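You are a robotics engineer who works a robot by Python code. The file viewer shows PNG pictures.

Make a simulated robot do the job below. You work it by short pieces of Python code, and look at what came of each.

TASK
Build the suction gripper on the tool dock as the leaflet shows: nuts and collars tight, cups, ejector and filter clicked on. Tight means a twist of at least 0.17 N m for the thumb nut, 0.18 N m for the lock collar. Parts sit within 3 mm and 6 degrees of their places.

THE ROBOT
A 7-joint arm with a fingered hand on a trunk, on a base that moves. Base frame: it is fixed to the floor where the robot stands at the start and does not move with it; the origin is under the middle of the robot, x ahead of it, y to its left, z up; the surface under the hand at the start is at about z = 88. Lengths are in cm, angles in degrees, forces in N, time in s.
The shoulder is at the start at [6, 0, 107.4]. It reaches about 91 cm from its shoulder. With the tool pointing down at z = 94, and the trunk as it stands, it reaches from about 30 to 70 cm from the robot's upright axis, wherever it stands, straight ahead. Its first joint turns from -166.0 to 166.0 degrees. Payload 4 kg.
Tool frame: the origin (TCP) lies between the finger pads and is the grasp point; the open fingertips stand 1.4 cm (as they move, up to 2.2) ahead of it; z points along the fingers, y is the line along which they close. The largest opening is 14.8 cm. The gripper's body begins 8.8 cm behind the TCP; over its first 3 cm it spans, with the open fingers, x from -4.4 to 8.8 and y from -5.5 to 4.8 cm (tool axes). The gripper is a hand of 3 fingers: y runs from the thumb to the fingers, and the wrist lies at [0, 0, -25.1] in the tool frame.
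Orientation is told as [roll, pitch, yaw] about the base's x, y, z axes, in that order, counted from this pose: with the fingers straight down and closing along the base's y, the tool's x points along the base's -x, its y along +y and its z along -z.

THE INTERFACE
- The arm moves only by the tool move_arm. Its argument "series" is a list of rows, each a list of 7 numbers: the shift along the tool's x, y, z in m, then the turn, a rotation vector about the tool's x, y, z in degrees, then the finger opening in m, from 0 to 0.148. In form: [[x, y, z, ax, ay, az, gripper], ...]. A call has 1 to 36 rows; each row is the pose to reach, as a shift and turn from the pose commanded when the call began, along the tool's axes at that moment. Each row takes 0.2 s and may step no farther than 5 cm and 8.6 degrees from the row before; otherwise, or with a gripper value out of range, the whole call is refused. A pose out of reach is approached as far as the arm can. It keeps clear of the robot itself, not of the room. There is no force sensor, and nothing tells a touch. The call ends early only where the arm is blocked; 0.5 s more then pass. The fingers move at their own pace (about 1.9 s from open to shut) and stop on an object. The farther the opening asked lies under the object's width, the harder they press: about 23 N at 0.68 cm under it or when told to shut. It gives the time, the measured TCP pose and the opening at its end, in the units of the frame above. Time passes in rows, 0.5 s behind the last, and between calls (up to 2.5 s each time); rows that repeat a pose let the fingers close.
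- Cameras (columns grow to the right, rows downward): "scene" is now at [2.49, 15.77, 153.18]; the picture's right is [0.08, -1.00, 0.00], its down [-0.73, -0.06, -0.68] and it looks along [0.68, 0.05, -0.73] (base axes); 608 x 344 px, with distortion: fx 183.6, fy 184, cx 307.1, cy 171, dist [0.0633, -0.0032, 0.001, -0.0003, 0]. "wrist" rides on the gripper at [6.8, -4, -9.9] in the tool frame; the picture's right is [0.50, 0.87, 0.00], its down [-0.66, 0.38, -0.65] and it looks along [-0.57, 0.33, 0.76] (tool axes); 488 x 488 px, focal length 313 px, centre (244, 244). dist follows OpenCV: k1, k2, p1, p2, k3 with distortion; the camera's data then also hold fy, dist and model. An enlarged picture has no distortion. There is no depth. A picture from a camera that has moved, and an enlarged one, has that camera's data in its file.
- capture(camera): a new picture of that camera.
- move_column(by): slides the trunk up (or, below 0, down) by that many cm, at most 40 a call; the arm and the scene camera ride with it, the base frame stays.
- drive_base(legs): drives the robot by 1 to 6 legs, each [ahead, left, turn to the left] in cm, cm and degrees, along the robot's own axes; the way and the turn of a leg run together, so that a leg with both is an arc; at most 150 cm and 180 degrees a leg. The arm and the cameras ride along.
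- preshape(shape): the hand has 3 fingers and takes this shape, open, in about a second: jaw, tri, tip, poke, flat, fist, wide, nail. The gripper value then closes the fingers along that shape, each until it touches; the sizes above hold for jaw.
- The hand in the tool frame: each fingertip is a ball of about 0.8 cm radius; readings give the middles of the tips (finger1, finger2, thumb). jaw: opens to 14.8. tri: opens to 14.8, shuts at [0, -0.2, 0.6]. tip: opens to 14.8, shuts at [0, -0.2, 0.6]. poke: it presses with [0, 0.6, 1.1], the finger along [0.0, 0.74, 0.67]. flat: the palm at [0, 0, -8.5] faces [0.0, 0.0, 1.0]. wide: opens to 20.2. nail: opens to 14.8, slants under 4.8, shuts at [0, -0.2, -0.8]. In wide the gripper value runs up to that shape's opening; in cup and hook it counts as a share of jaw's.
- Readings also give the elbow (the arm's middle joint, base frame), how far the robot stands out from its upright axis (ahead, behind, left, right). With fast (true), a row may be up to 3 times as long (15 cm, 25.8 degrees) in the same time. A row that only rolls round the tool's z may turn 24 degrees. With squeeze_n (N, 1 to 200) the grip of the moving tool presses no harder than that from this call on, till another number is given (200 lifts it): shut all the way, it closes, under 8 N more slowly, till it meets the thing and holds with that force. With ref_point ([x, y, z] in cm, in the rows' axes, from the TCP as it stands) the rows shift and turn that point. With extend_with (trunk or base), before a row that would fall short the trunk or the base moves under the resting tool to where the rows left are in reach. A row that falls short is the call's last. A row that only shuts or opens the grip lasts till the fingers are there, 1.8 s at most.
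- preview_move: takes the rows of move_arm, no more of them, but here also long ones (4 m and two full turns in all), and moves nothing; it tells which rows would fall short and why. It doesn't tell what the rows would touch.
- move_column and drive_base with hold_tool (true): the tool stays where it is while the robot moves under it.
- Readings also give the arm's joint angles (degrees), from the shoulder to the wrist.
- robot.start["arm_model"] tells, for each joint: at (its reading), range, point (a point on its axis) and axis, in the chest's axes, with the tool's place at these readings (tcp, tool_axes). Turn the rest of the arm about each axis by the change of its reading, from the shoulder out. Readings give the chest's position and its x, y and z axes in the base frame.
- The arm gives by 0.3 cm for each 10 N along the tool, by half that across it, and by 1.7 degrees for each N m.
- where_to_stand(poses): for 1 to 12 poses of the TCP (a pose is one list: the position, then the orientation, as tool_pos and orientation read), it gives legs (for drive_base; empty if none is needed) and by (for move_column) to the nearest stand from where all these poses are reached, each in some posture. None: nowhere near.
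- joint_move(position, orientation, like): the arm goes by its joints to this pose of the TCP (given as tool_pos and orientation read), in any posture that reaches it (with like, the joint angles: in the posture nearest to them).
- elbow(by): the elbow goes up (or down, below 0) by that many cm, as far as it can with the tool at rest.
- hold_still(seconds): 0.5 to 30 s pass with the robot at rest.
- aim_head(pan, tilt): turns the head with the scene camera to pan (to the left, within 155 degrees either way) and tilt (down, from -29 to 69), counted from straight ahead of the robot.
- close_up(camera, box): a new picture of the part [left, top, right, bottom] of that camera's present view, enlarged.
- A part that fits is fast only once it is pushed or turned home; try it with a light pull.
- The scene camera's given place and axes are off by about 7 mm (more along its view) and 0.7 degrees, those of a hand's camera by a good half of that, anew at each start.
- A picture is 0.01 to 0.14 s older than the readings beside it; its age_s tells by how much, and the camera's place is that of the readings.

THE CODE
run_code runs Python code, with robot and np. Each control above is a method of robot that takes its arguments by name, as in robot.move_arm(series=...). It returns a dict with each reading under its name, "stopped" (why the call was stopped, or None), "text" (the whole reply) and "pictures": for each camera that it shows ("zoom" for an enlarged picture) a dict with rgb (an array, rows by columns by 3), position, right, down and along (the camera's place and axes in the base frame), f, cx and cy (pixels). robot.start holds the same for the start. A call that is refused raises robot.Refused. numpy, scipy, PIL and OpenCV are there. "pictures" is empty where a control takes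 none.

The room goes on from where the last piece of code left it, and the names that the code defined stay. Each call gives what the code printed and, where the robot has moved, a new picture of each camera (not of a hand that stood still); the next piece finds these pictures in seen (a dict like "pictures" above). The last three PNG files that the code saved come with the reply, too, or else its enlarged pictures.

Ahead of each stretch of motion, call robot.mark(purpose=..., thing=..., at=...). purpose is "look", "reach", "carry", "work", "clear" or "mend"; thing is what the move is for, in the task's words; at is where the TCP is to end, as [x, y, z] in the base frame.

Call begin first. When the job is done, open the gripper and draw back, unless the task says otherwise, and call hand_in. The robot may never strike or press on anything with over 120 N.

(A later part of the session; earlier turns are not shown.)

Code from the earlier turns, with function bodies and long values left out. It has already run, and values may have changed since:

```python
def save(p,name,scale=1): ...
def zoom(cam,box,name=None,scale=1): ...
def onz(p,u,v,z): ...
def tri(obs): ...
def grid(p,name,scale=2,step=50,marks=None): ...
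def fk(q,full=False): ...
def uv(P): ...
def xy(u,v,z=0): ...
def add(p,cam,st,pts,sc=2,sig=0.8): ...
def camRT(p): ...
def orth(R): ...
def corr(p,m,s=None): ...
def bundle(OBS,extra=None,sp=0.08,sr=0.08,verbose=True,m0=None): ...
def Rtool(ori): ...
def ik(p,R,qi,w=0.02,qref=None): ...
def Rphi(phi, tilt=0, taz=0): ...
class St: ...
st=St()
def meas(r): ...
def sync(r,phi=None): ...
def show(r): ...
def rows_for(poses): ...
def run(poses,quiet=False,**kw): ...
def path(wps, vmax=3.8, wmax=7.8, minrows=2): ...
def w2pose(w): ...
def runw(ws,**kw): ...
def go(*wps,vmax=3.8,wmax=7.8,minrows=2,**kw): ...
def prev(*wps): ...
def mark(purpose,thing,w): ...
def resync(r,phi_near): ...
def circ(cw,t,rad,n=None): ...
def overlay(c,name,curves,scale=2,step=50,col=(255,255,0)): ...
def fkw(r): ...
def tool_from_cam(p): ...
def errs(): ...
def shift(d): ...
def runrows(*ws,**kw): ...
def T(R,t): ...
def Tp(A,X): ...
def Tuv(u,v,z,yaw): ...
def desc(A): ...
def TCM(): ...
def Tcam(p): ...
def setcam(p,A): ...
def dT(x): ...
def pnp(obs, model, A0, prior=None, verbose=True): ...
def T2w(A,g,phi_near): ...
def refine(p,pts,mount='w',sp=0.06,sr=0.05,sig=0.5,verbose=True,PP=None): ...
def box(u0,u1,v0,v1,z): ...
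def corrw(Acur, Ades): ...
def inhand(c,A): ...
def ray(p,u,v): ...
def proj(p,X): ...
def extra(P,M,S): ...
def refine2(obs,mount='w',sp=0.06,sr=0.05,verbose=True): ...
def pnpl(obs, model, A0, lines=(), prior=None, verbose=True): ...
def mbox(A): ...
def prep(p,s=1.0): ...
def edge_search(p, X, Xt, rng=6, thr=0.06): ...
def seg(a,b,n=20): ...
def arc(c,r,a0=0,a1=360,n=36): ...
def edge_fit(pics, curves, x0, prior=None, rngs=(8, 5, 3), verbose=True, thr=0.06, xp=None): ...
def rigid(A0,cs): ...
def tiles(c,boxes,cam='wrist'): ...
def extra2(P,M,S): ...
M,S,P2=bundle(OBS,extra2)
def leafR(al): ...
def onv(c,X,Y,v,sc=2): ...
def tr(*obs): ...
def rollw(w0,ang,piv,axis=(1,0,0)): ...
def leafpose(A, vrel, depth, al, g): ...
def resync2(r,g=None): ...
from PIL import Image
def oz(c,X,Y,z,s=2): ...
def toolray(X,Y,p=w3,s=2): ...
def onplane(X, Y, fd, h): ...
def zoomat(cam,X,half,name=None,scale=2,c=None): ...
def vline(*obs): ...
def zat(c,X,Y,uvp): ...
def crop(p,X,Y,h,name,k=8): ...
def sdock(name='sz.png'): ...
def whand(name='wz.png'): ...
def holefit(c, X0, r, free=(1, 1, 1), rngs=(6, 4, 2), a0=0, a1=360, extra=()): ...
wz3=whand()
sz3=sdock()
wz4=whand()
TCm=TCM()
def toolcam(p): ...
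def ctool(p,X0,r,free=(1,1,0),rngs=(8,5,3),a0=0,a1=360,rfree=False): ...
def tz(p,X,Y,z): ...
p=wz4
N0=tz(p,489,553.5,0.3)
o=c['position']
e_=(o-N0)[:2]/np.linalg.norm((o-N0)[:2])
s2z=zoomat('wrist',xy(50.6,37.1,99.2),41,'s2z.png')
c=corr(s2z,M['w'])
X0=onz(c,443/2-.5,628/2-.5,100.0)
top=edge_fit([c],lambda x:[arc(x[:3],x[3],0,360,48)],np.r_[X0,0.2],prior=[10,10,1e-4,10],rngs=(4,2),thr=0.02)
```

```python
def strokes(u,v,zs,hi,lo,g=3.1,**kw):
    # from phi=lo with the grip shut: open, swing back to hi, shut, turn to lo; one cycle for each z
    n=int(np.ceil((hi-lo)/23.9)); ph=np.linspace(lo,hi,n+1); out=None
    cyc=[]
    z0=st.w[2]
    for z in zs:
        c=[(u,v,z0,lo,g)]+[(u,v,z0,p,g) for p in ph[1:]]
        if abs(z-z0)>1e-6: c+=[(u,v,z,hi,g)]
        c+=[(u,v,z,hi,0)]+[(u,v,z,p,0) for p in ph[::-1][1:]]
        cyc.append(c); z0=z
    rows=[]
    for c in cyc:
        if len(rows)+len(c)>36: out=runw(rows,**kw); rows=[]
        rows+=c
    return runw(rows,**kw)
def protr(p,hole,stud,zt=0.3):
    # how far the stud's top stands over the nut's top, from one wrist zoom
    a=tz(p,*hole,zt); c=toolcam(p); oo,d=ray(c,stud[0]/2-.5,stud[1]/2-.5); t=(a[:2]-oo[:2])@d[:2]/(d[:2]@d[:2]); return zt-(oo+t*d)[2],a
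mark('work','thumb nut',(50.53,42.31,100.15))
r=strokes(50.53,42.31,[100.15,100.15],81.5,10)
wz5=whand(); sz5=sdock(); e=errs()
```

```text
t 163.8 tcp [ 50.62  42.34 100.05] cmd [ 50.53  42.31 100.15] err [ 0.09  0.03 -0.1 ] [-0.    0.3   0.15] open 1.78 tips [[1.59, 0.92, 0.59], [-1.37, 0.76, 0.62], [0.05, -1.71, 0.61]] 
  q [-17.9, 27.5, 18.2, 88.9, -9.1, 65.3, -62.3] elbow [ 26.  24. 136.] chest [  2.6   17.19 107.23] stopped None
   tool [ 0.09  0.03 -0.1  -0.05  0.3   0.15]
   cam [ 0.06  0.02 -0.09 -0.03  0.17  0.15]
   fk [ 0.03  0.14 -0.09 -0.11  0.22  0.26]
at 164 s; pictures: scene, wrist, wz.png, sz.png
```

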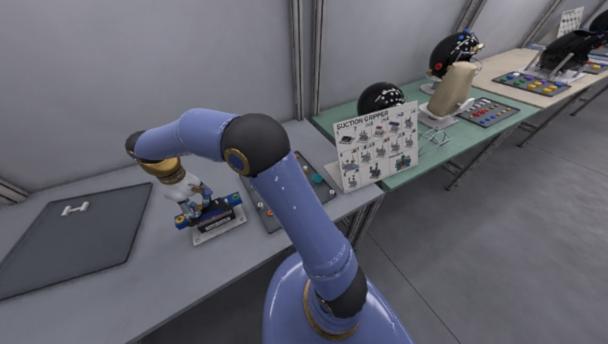

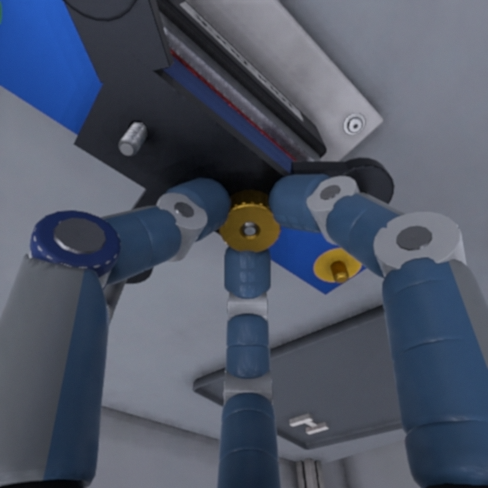

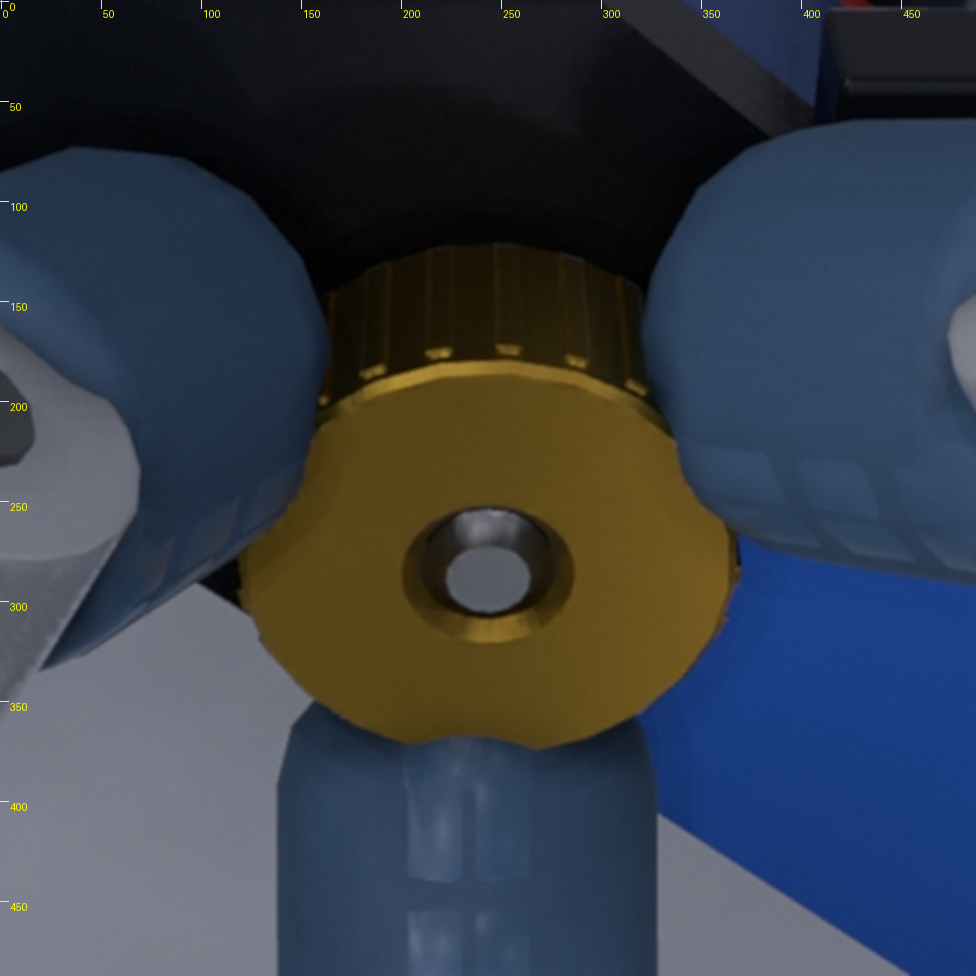

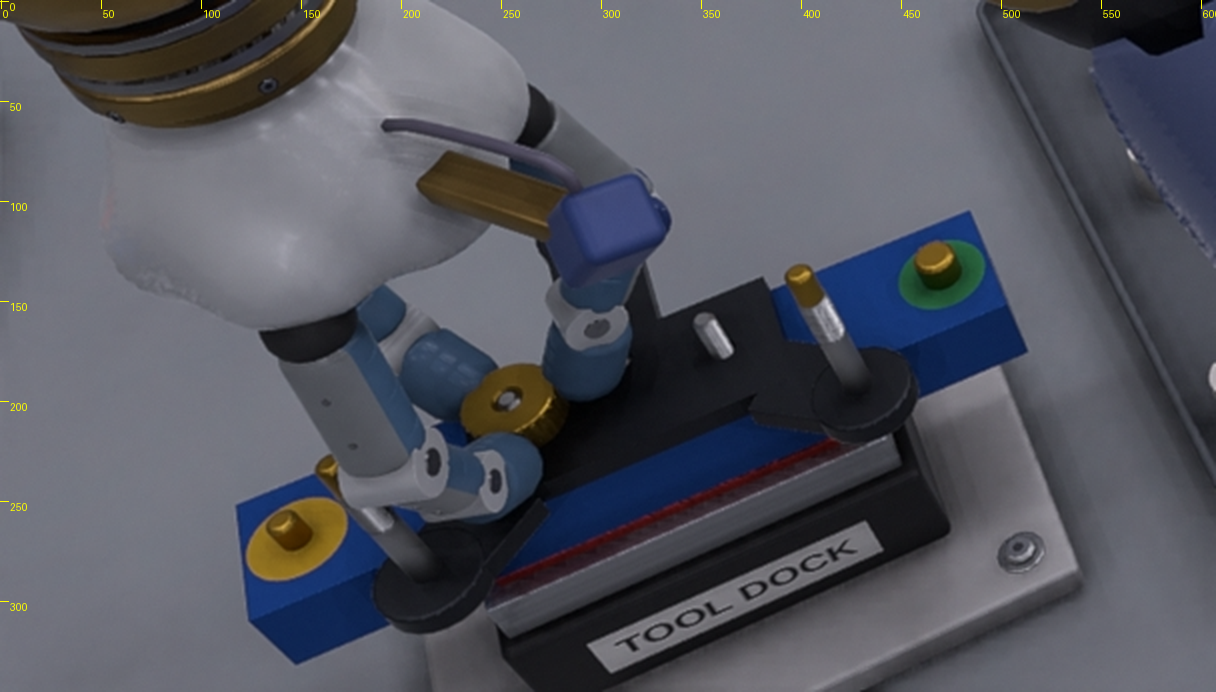

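```python
def ratchet(u,v,z,mid,n,half=37.3,g=2.9,**kw):
    lo,hi=mid-half,mid+half; a=(2*half-71.7)/2
    cyc=[(lo,g),(lo+a+1,g),(lo+a+24.8,g),(lo+a+48.6,g),(hi-.5,g),(hi,0),(hi-a,0),(hi-a-23.9,0),(hi-a-47.8,0),(hi-a-71.7,0)]
    r=None
    while n>0:
        k=min(n,3); n-=k; rows=[]
        for i in range(k):
            rows+=[(u,v,z if (i or j) else st.w[2],p,gg) for j,(p,gg) in enumerate(cyc)]
        r=runw(rows,quiet=n>0,**kw)
        if r['stopped']: break
    return r
def studpro(p,zt=None,name='wz.png'):
    # the stud's top over the nut's top, from the hand's picture
    out=[]
    c=toolcam(p)
    a=None
    return a
r=ratchet(50.53,42.31,100.05,48.3,3)
wz6=whand(); sz6=sdock(); e=errs()
```

```text
t 170.5 tcp [50.6  42.21 99.92] cmd [ 50.53  42.31 100.05] err [ 0.07 -0.1  -0.13] [-0.   0.1 -0.2] open 1.96 tips [[1.59, 0.92, 0.59], [-1.39, 0.77, 0.55], [0.05, -1.71, 0.61]] 
  q [-17.9, 27.4, 18.1, 89.2, -9.1, 64.8, -64.4] elbow [ 26.  24. 136.] chest [  2.61  17.19 107.25] stopped None
   tool [ 0.07 -0.1  -0.13 -0.02  0.1  -0.2 ]
   cam [ 0.17  0.07 -0.06  0.    0.07 -0.19]
   fk [ 0.1   0.11 -0.06  0.02 -0.03 -0.14]
at 170 s; pictures: scene, wrist, wz.png, sz.png
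```

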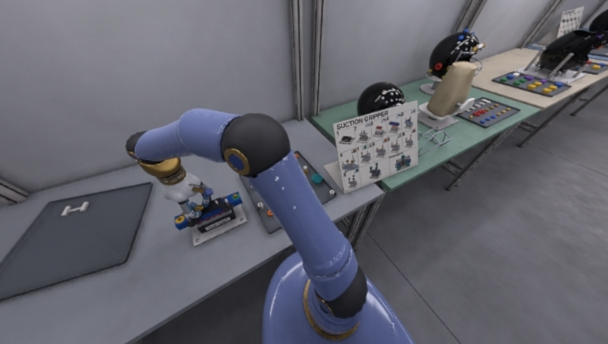

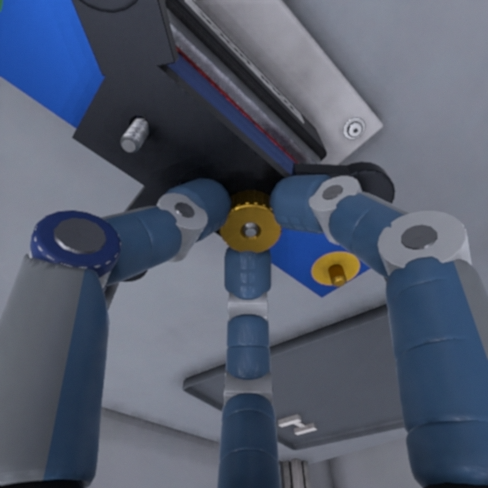

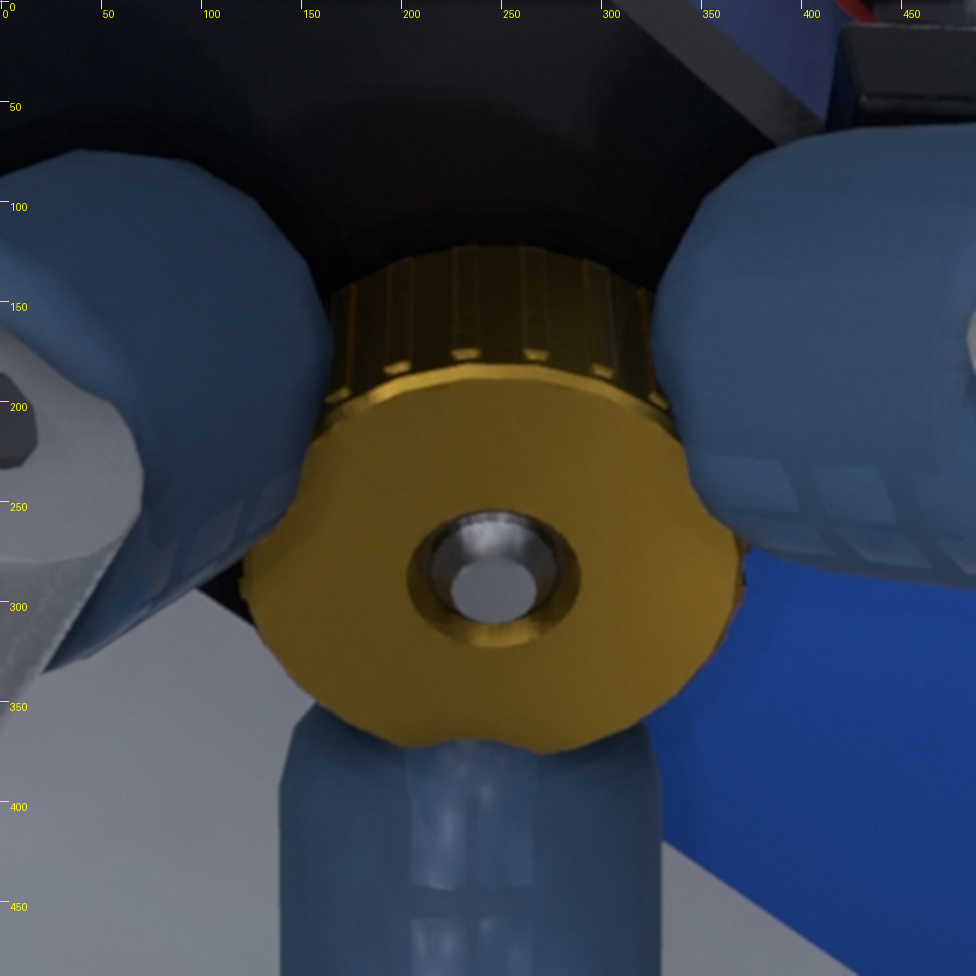

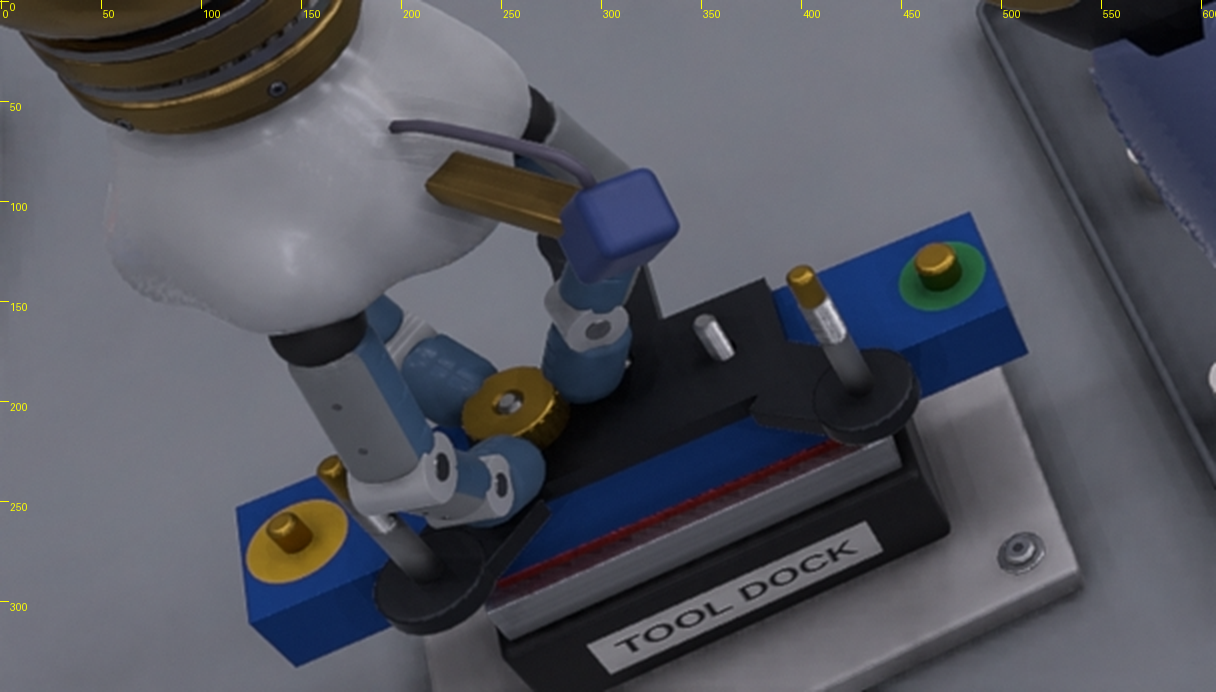

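```python
def prot(p,hole,stud,zt=0.15,show_=None):
    c=toolcam(p)
    a=ctool(p,tz(p,*hole,zt),0.415,rngs=(3,2),a0=-130,a1=70) if False else ctool(p,tz(p,*hole,zt),0.415,rngs=(3,2))
    oo,d=ray(c,stud[0]/2-.5,stud[1]/2-.5); t=(a[:2]-oo[:2])@d[:2]/(d[:2]@d[:2]); X0=oo+t*d
    b=ctool(p,X0,0.203,rngs=(3,2)); d=b[:3]-oo; t=(a[:2]-oo[:2])@d[:2]/(d[:2]@d[:2])
    if show_: overlay(c,show_,[arc(a[:3],a[3])[0],arc(b[:3],b[3])[0]])
    return round(zt-(oo+t*d)[2],3),a[:3].round(2)
print(prot(wz3,(491.5,557.5),(491,554),0.3),prot(wz4,(489,553.5),(489,553),0.3),prot(wz5,(488.5,574.5),(488,580)),prot(wz6,(494,578),(494,590),show_='o.png'))
```

```text
(np.float64(-0.031), array([-0.01,  0.08,  0.3 ])) (np.float64(-0.008), array([0.  , 0.06, 0.3 ])) (np.float64(0.029), array([-0.01,  0.05,  0.15])) (np.float64(0.081), array([-0.02,  0.09,  0.15]))
at 170 s; pictures: o.png
```

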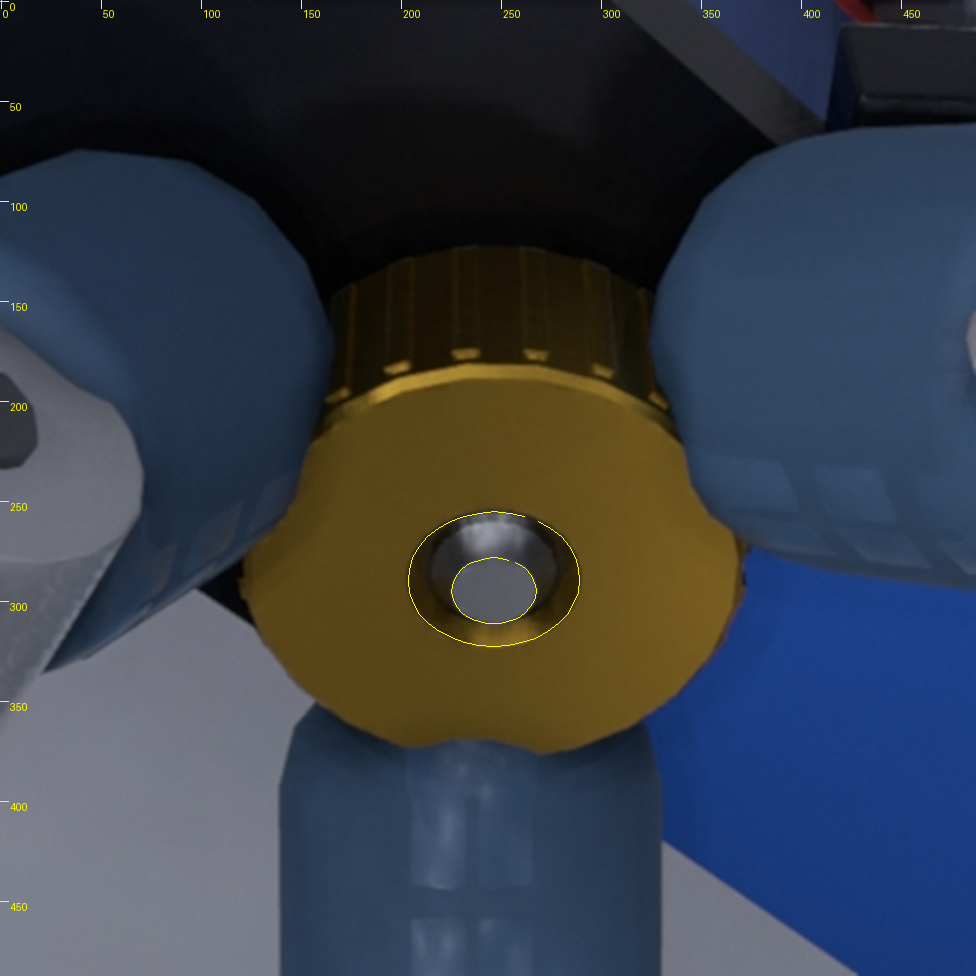

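```python
r=ratchet(50.55,42.30,100.02,48.3,12)
wz7=whand(); sz7=sdock(); e=errs()
```

```text
t 196.3 tcp [50.6  42.24 99.97] cmd [ 50.55  42.3  100.02] err [ 0.05 -0.06 -0.05] [ 0.3   0.11 -0.  ] open 1.91 tips [[1.55, 0.76, 0.64], [-1.46, 0.66, 0.58], [0.0, -1.78, 0.63]] 
  q [-18.8, 27.3, 16.7, 89.2, -8.1, 64.7, -65.2] elbow [ 26.  24. 136.] chest [  2.6   17.18 107.25] stopped None
   tool [ 0.05 -0.06 -0.05  0.27  0.16 -0.  ]
   cam [ 0.14  0.01 -0.15  0.24  0.07 -0.06]
   fk [ 0.05  0.13 -0.06  0.22  0.14 -0.11]
at 196 s; pictures: scene, wrist, wz.png, sz.png
```

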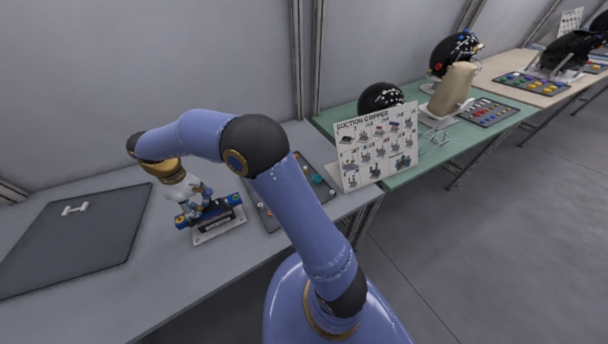

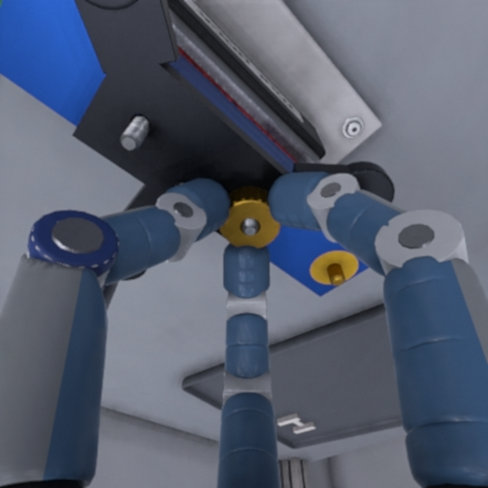

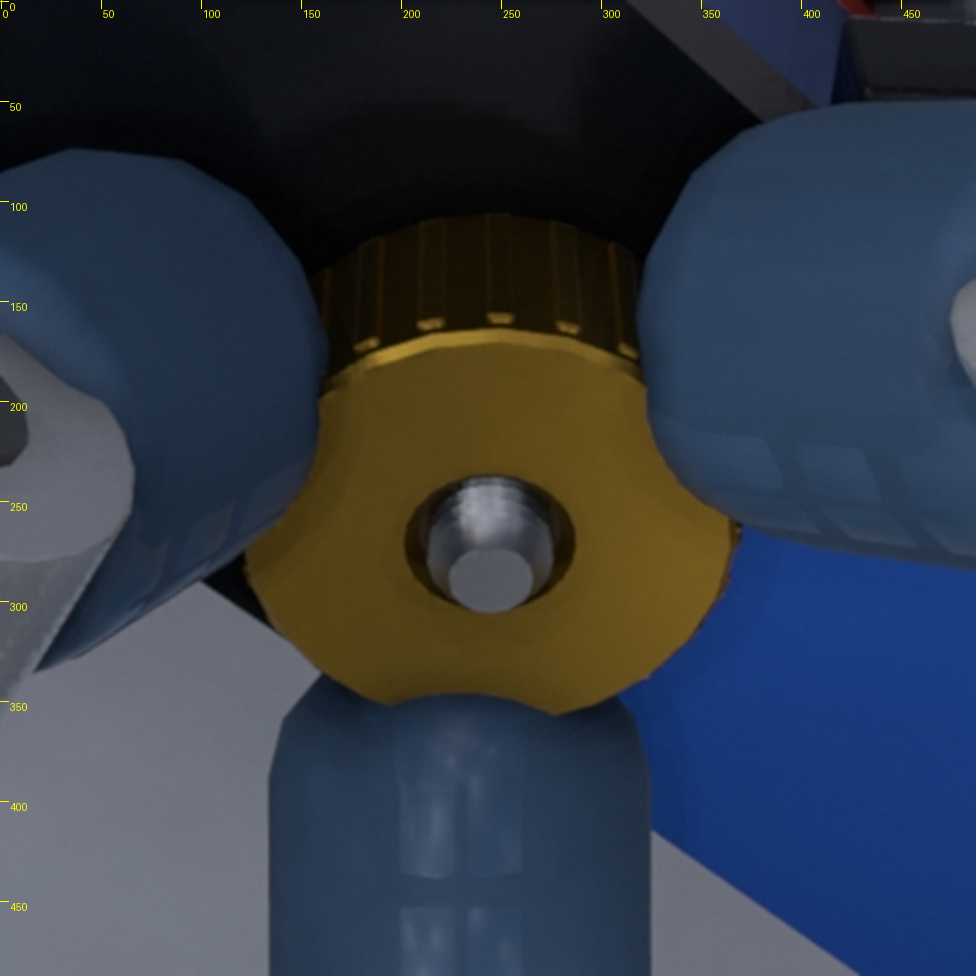

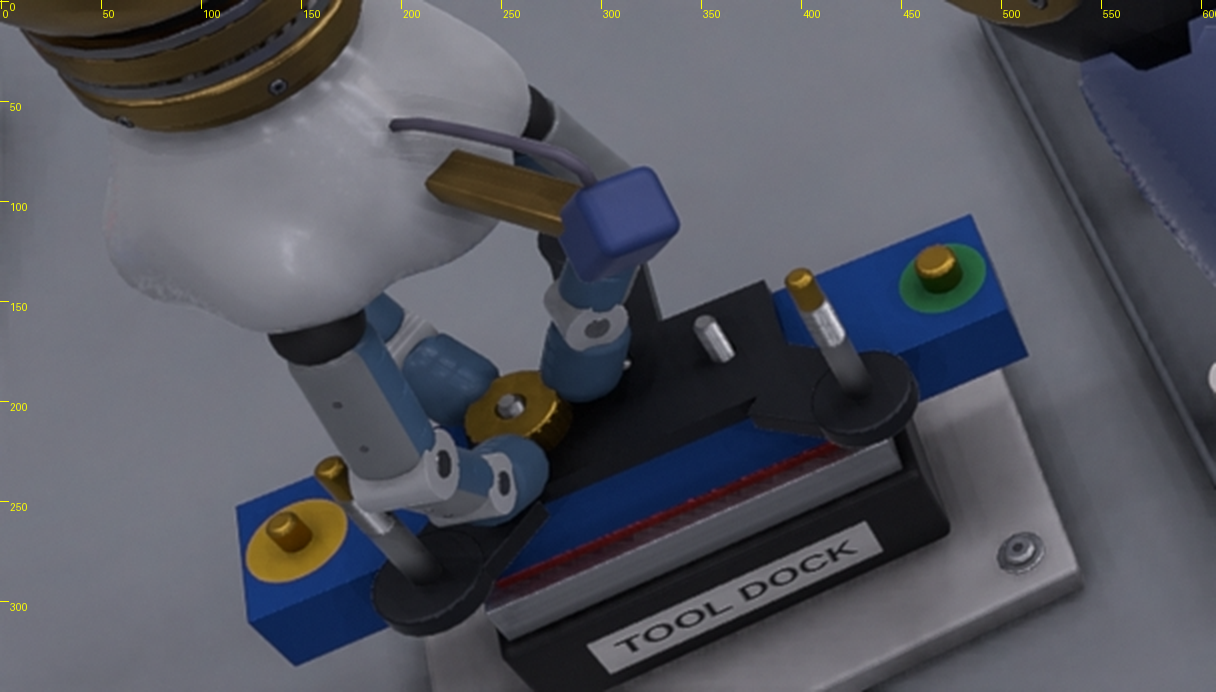

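```python
print(prot(wz7,(490,543),(490,580),0.35,show_='o.png'))
```

```text
(np.float64(0.281), array([0.03, 0.05, 0.35]))
at 196 s; pictures: o.png
```

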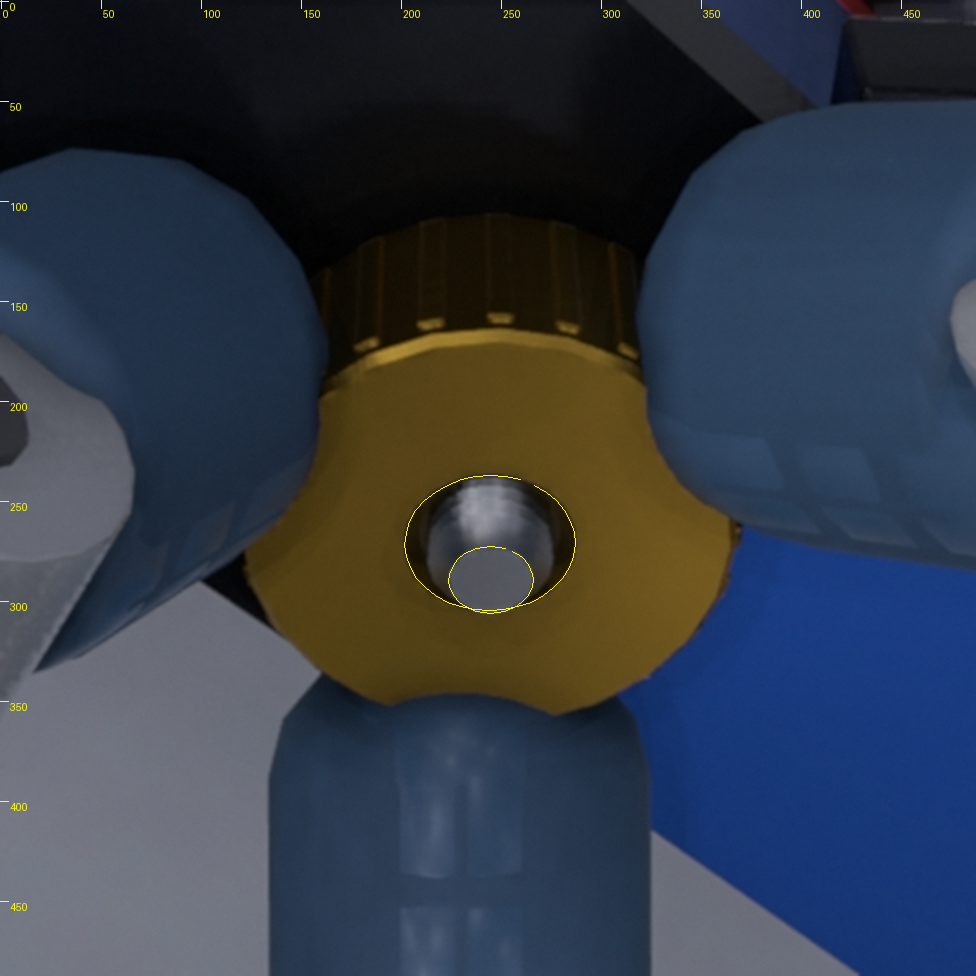

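```python
r=ratchet(50.55,42.30,99.97,48.3,3)
wz8=whand(); sz8=sdock(); e=errs()
```

```text
t 202.8 tcp [50.65 42.35 99.83] cmd [50.55 42.3  99.97] err [ 0.1   0.05 -0.14] [ 0.  -0.1 -0.4] open 1.84 tips [[1.71, 0.82, 0.61], [-1.6, 0.72, 0.51], [-0.02, -1.67, 0.67]] 
  q [-18.8, 27.2, 16.8, 89.4, -8.5, 64.5, -64.7] elbow [ 26.  24. 136.] chest [  2.59  17.17 107.27] stopped None
   tool [ 0.1   0.05 -0.14  0.02 -0.1  -0.4 ]
   cam [ 0.06 -0.16 -0.12  0.02 -0.17 -0.38]
   fk [ 0.07  0.06  0.    0.03 -0.16 -0.33]
at 203 s; pictures: scene, wrist, wz.png, sz.png
```

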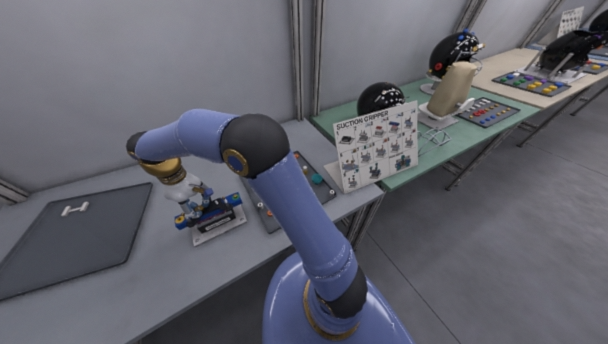

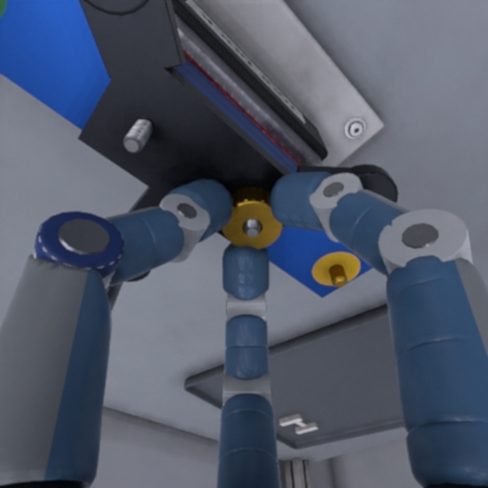

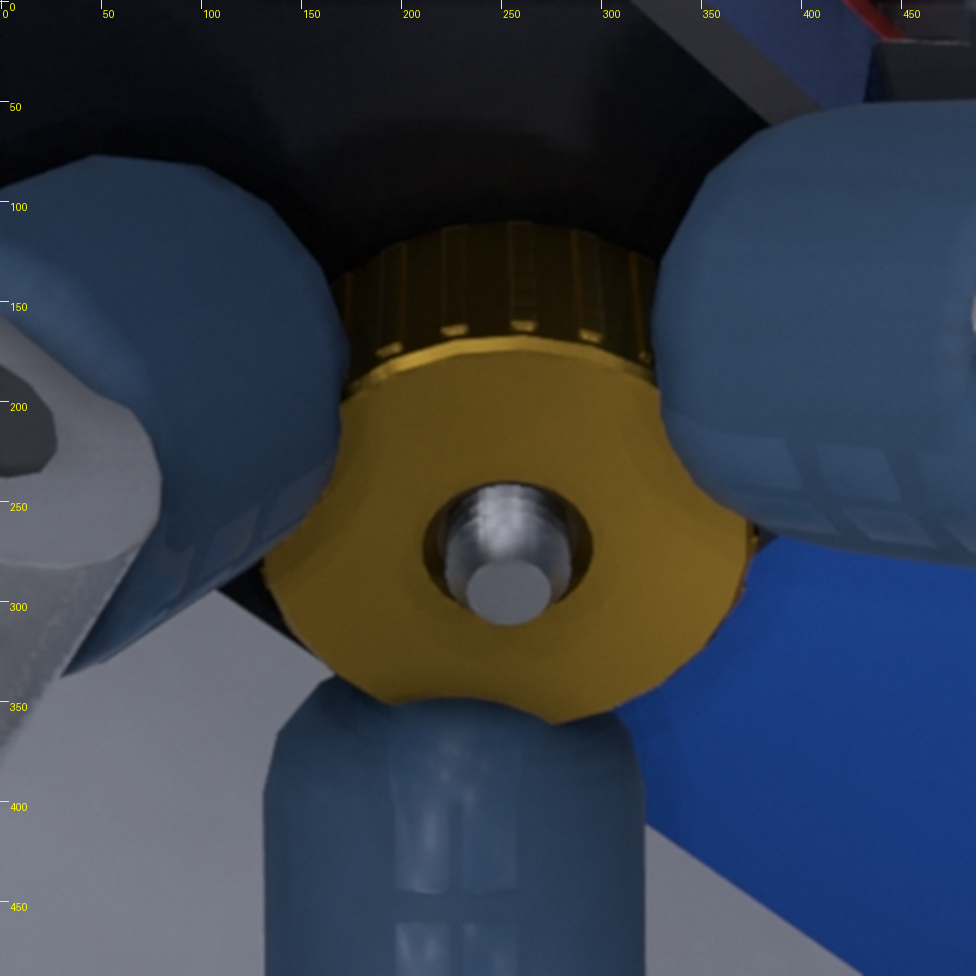

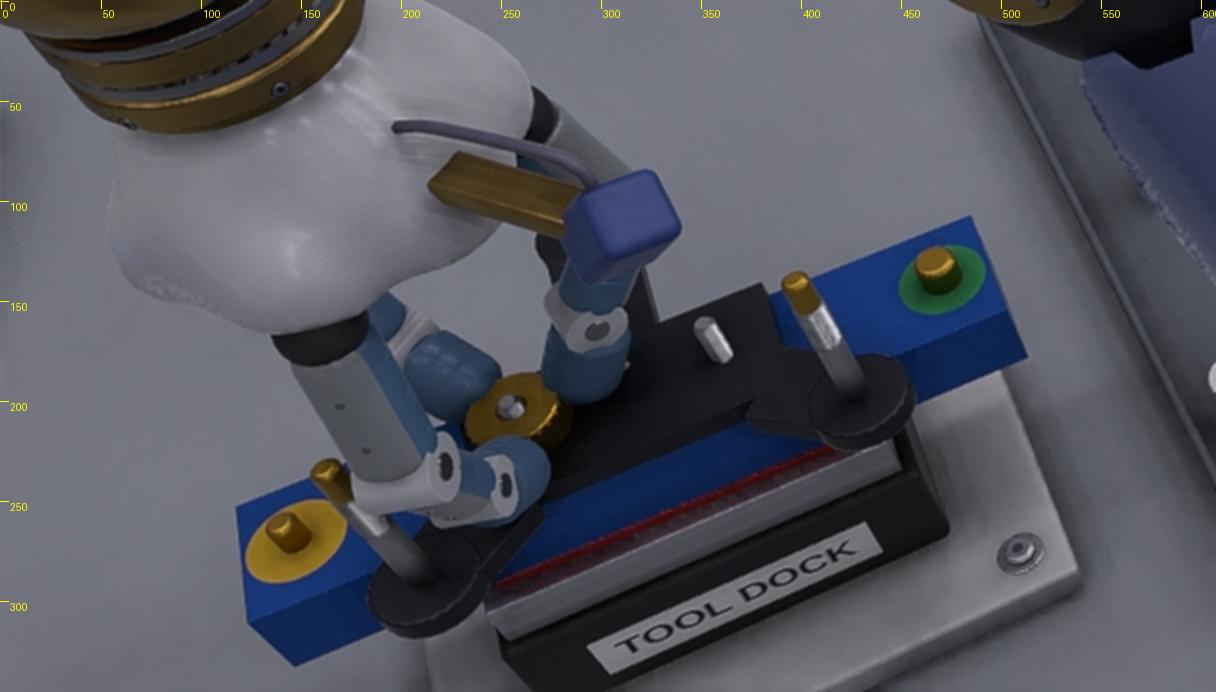

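```python
print(prot(wz8,(508,549),(509,592),0.3))
r=ratchet(50.55,42.33,100.04,48.3,9)
wz9=whand(); sz9=sdock(); e=errs()
```

```text
(np.float64(0.328), array([0.07, 0.12, 0.3 ]))
t 222.3 tcp [50.72 42.34 99.86] cmd [ 50.55  42.33 100.04] err [ 0.17  0.01 -0.18] [ 0.1  0.  -0.3] open 1.39 tips [[1.72, 0.24, 0.61], [-0.79, 0.8, 0.39], [0.01, -1.44, 0.57]] 
  q [-19.0, 27.4, 16.6, 89.1, -8.2, 64.7, -64.9] elbow [ 26.  24. 135.] chest [  2.8   17.08 107.27] stopped None
   tool [ 0.17  0.01 -0.18  0.1   0.02 -0.3 ]
   cam [ 0.24  0.08  0.02  0.11  0.06 -0.32]
   fk [ 0.28  0.06 -0.1   0.13  0.09 -0.28]
at 222 s; pictures: scene, wrist, wz.png, sz.png
```

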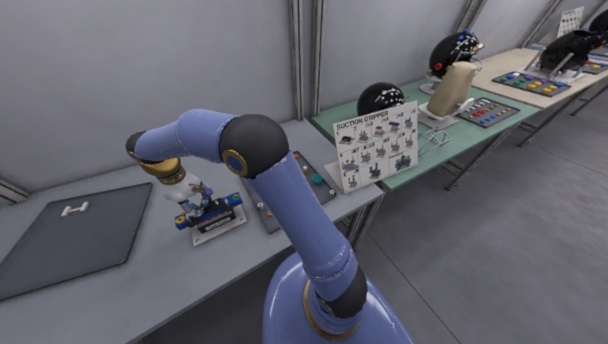

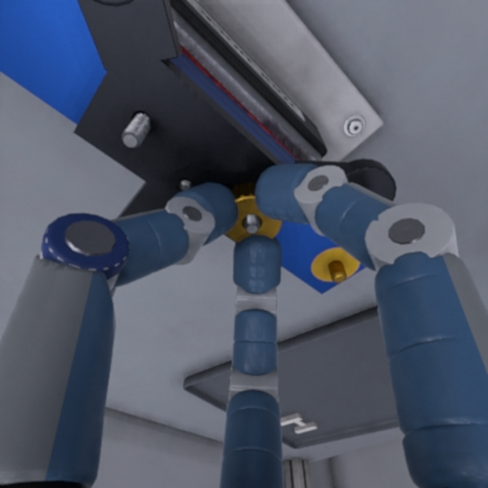

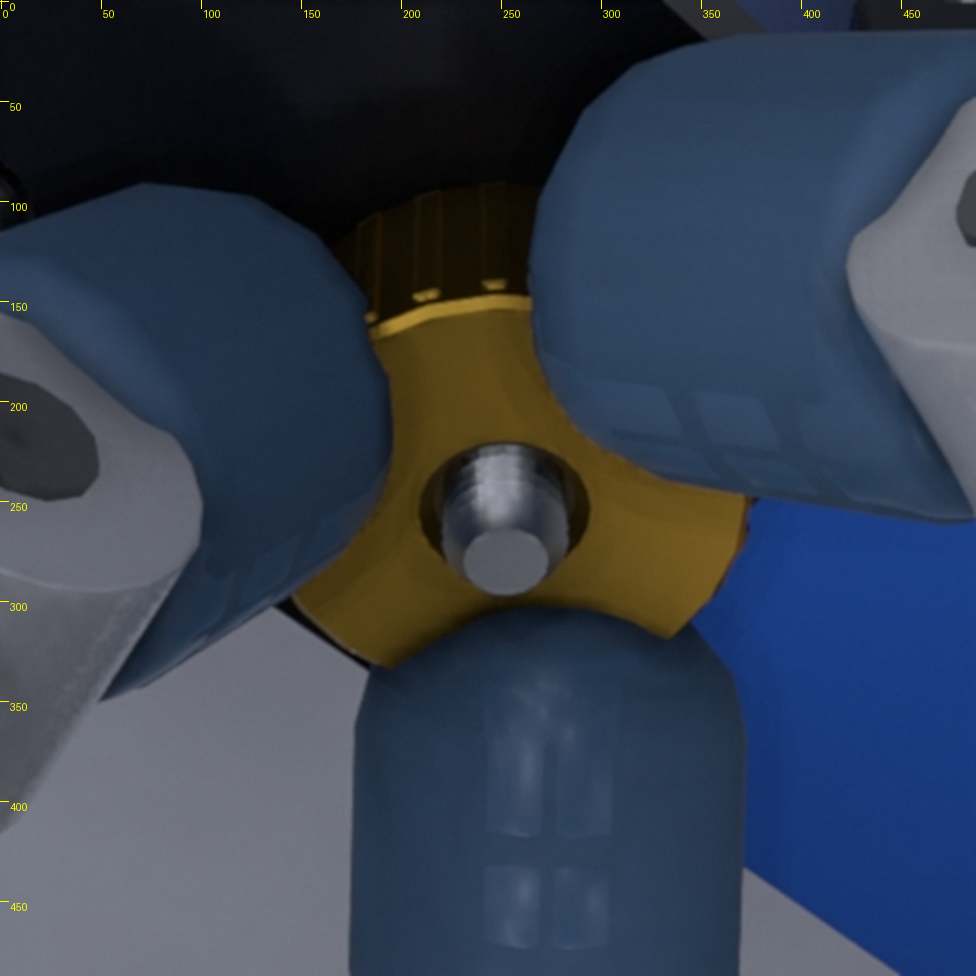

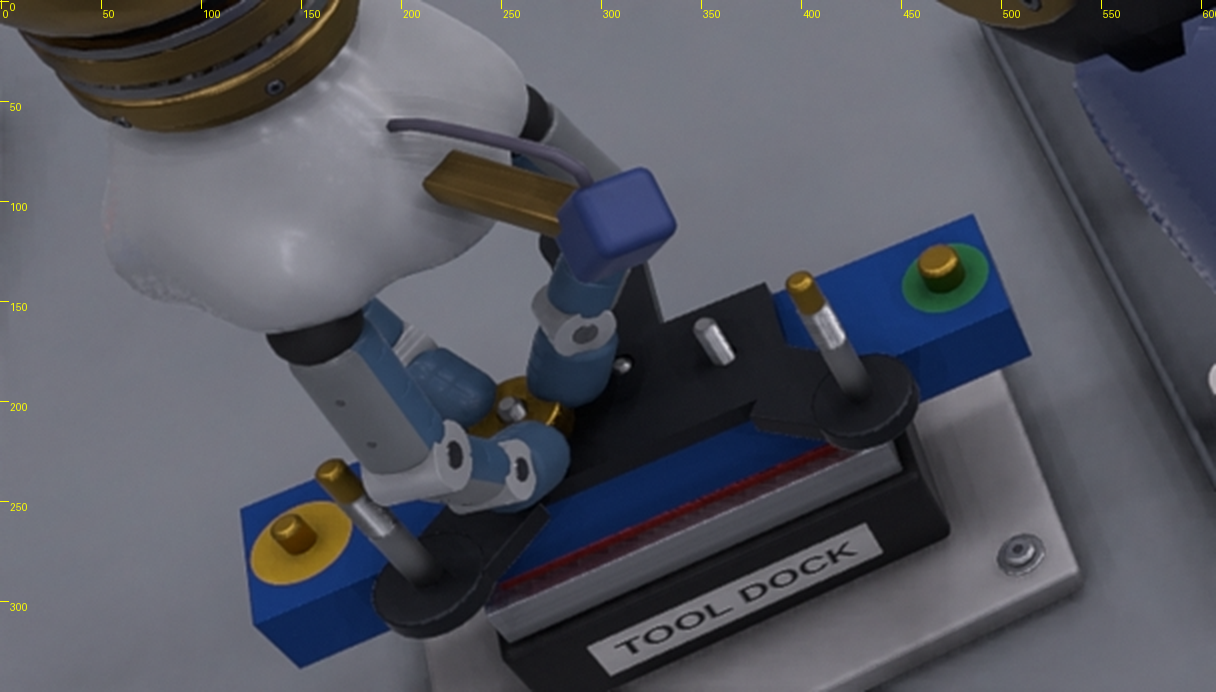

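```python
print(prot(wz9,(505,507),(505,562),0.55))
import cv2
def farpics(boxes): return [zoom('wrist',b) for b in boxes]
def pshift(a,b):
    A=cv2.GaussianBlur(a['rgb'].astype(np.float32).mean(2),(0,0),1.5); B=cv2.GaussianBlur(b['rgb'].astype(np.float32).mean(2),(0,0),1.5)
    Wm=np.eye(2,3,dtype=np.float32); s,_=cv2.phaseCorrelate(A,B,cv2.createHanningWindow(A.shape[::-1],cv2.CV_32F)); Wm[:,2]=s
    cc,Wm=cv2.findTransformECC(A,B,Wm,cv2.MOTION_TRANSLATION,(3,100,1e-6),None,1); return Wm[:,2],cc
def camrot(A,B,dists):
    # turn (about tool axes, deg) and shift of the hand between two sets of enlarged pictures of still things at these distances
    Jm=[];y=[]
    for a,b,D in zip(A,B,dists):
        s,cc=pshift(a,b); c=toolcam(a); o,d=ray(c,243.5,243.5); X=o+d/np.linalg.norm(d)*D
        p0=np.ravel(proj(c,X)); J=np.array([(np.ravel(proj(c,Tp(np.linalg.inv(dT(e*1e-3)),X)))-p0)/1e-3 for e in np.eye(6)]).T
        Jm.append(J/0.3); y.append(s/0.3); print('   shift',s.round(2),round(cc,3))
    Jm.append(np.diag([1/.1]*3+[1/.3]*2+[1/3.])); y.append(np.zeros(6))
    Jm=np.vstack(Jm); x=np.linalg.lstsq(Jm,np.concatenate(y),rcond=None)[0]; sd=np.sqrt(np.diag(np.linalg.inv(Jm.T@Jm)))
    print('   hand moved (tool axes)',x.round(3),'+-',sd.round(3)); return x
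FB=[[280,385,362,467],[318,90,400,172],[100,90,182,172],[10,0,92,82],[120,345,202,427]]; FD=[45,22,13,15,32]
A=farpics(FB); r0=st.r
w=list(st.w[:4])+[2.9]
mark('work','thumb nut',w)
r=runrows(w)
B=farpics(FB); camrot(A,B,FD)
print(r0['orientation'],r['orientation'])
Image.fromarray(np.hstack([a['rgb'] for a in A])).resize((1220,244)).save('far.png')
wz10=whand(); sz10=sdock()
```

```text
(np.float64(0.407), array([0.11, 0.08, 0.55]))
t 223.6 tcp [50.7  42.64 99.97] cmd [ 50.55  42.33 100.04] err [ 0.15  0.31 -0.07] [0.2  0.01 0.1 ] open 2.91 tips [[1.98, 1.16, 0.62], [-1.76, 1.28, 0.59], [-0.02, -2.39, 0.69]] 
  q [-19.0, 27.4, 16.7, 89.1, -8.3, 64.7, -65.1] elbow [ 26.  24. 135.] chest [  2.77  17.13 107.27] stopped None
   shift [-12.02  -1.32] 0.996
   shift [-13.91  -0.88] 0.936
   shift [-25.6   -7.23] 0.996
   shift [-29.15 -10.65] 0.997
   shift [-12.1   -2.41] 0.991
   hand moved (tool axes) [ 0.047  0.154  0.012 -0.01  -0.052 -0.13 ] +- [0.002 0.002 0.003 0.015 0.012 0.007]
[0.1, 0.0, 2.1] [0.2, 0.0, 2.5]
at 224 s; pictures: scene, wrist, far.png, wz.png, sz.png
```

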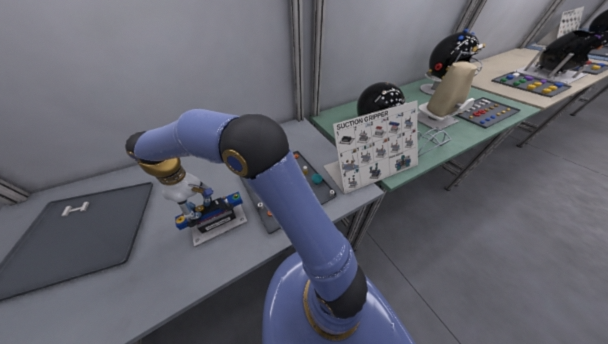

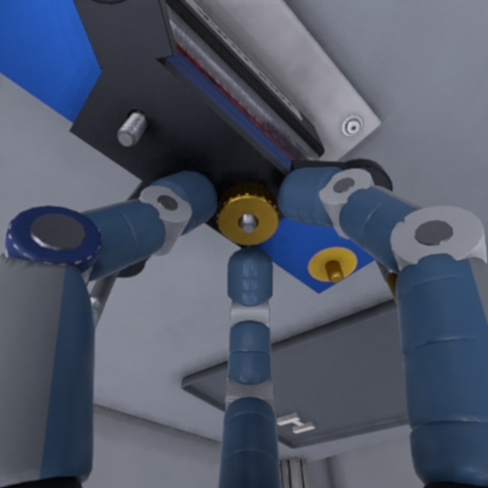

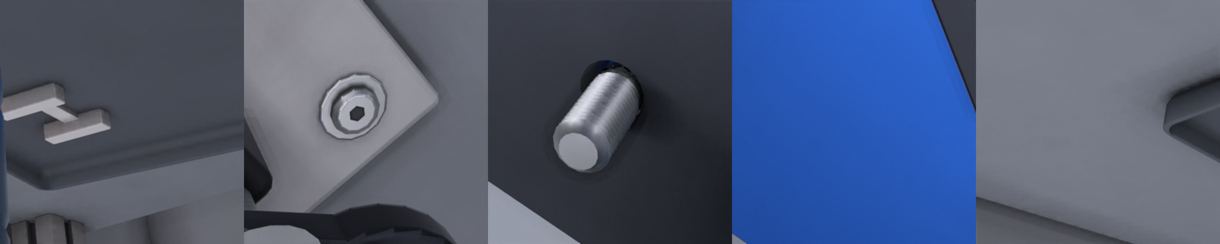

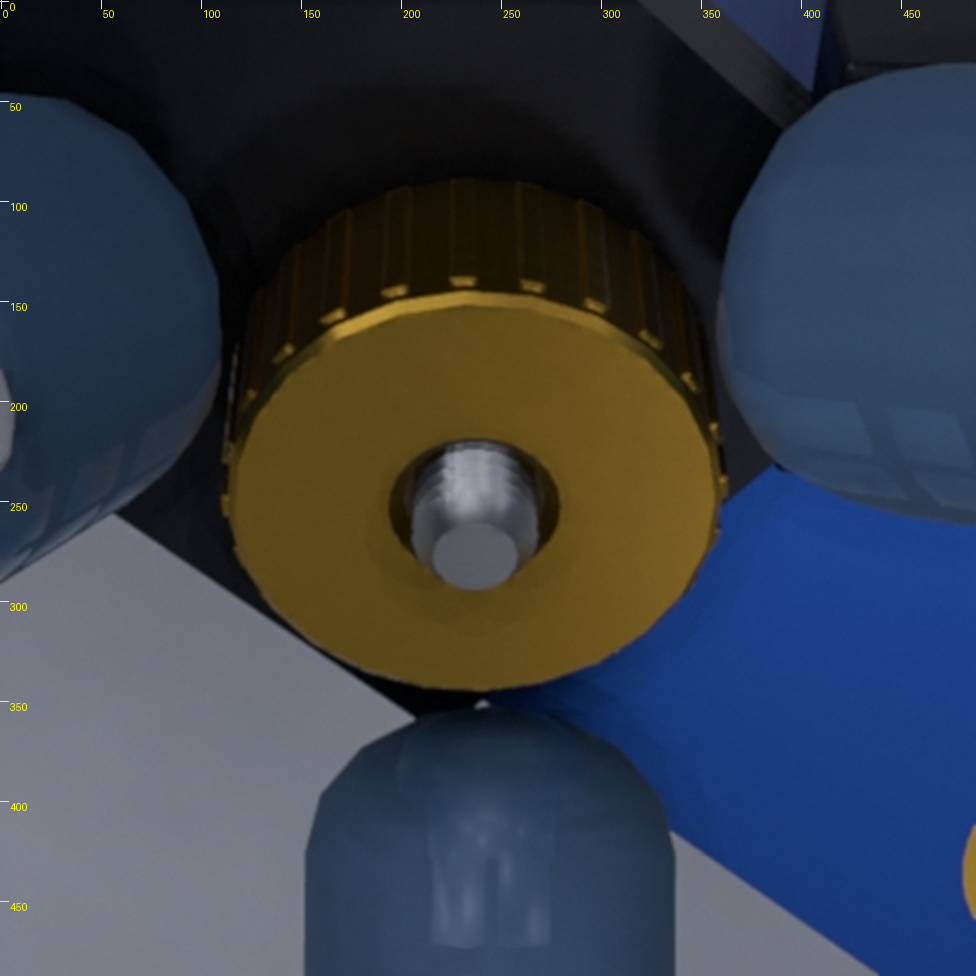

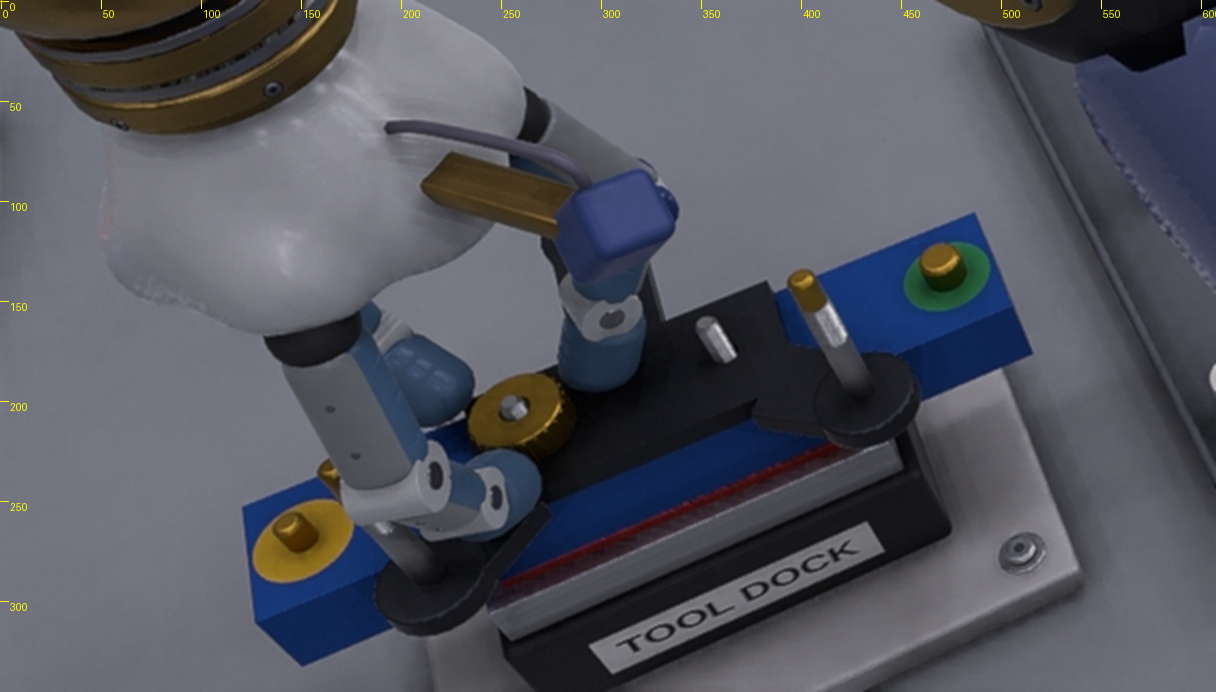

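```python
pz,N=prot(wz10,(474,507),(475,557),0.55); print(pz,N)
Tc=T(st.R,st.p); d=uv(st.R@np.array([N[0]-0.0,N[1]-0.05,0])); print('centre by',d)
U1,V1=st.w[0]+d[0],st.w[1]+d[1]
mark('work','thumb nut',(U1,V1,99.8))
r=runrows((U1,V1,99.95,17,2.9),(U1,V1,99.95,36,2.9),(U1,V1,99.95,55,2.9),(U1,V1,99.8,60,2.9),(U1,V1,99.8,60,0),squeeze_n=23)
seq=[(whand('t0.png'),st.r)]
```

```text
0.39 [ 0.05 -0.05  0.55]
centre by [-0.02726547 -0.10842783  0.        ]
t 225.5 tcp [50.47 42.41 99.87] cmd [50.52 42.22 99.8 ] err [-0.05  0.19  0.07] [-0.01  0.14  0.25] open 1.76 tips [[1.6, 0.95, 0.58], [-1.52, 0.85, 0.56], [0.04, -1.76, 0.61]] 
  q [-12.0, 28.8, 26.7, 89.1, -13.7, 65.6, -108.7] elbow [ 27.  23. 135.] chest [  2.75  17.1  107.28] stopped None
at 225 s; pictures: scene, wrist, t0.png
```

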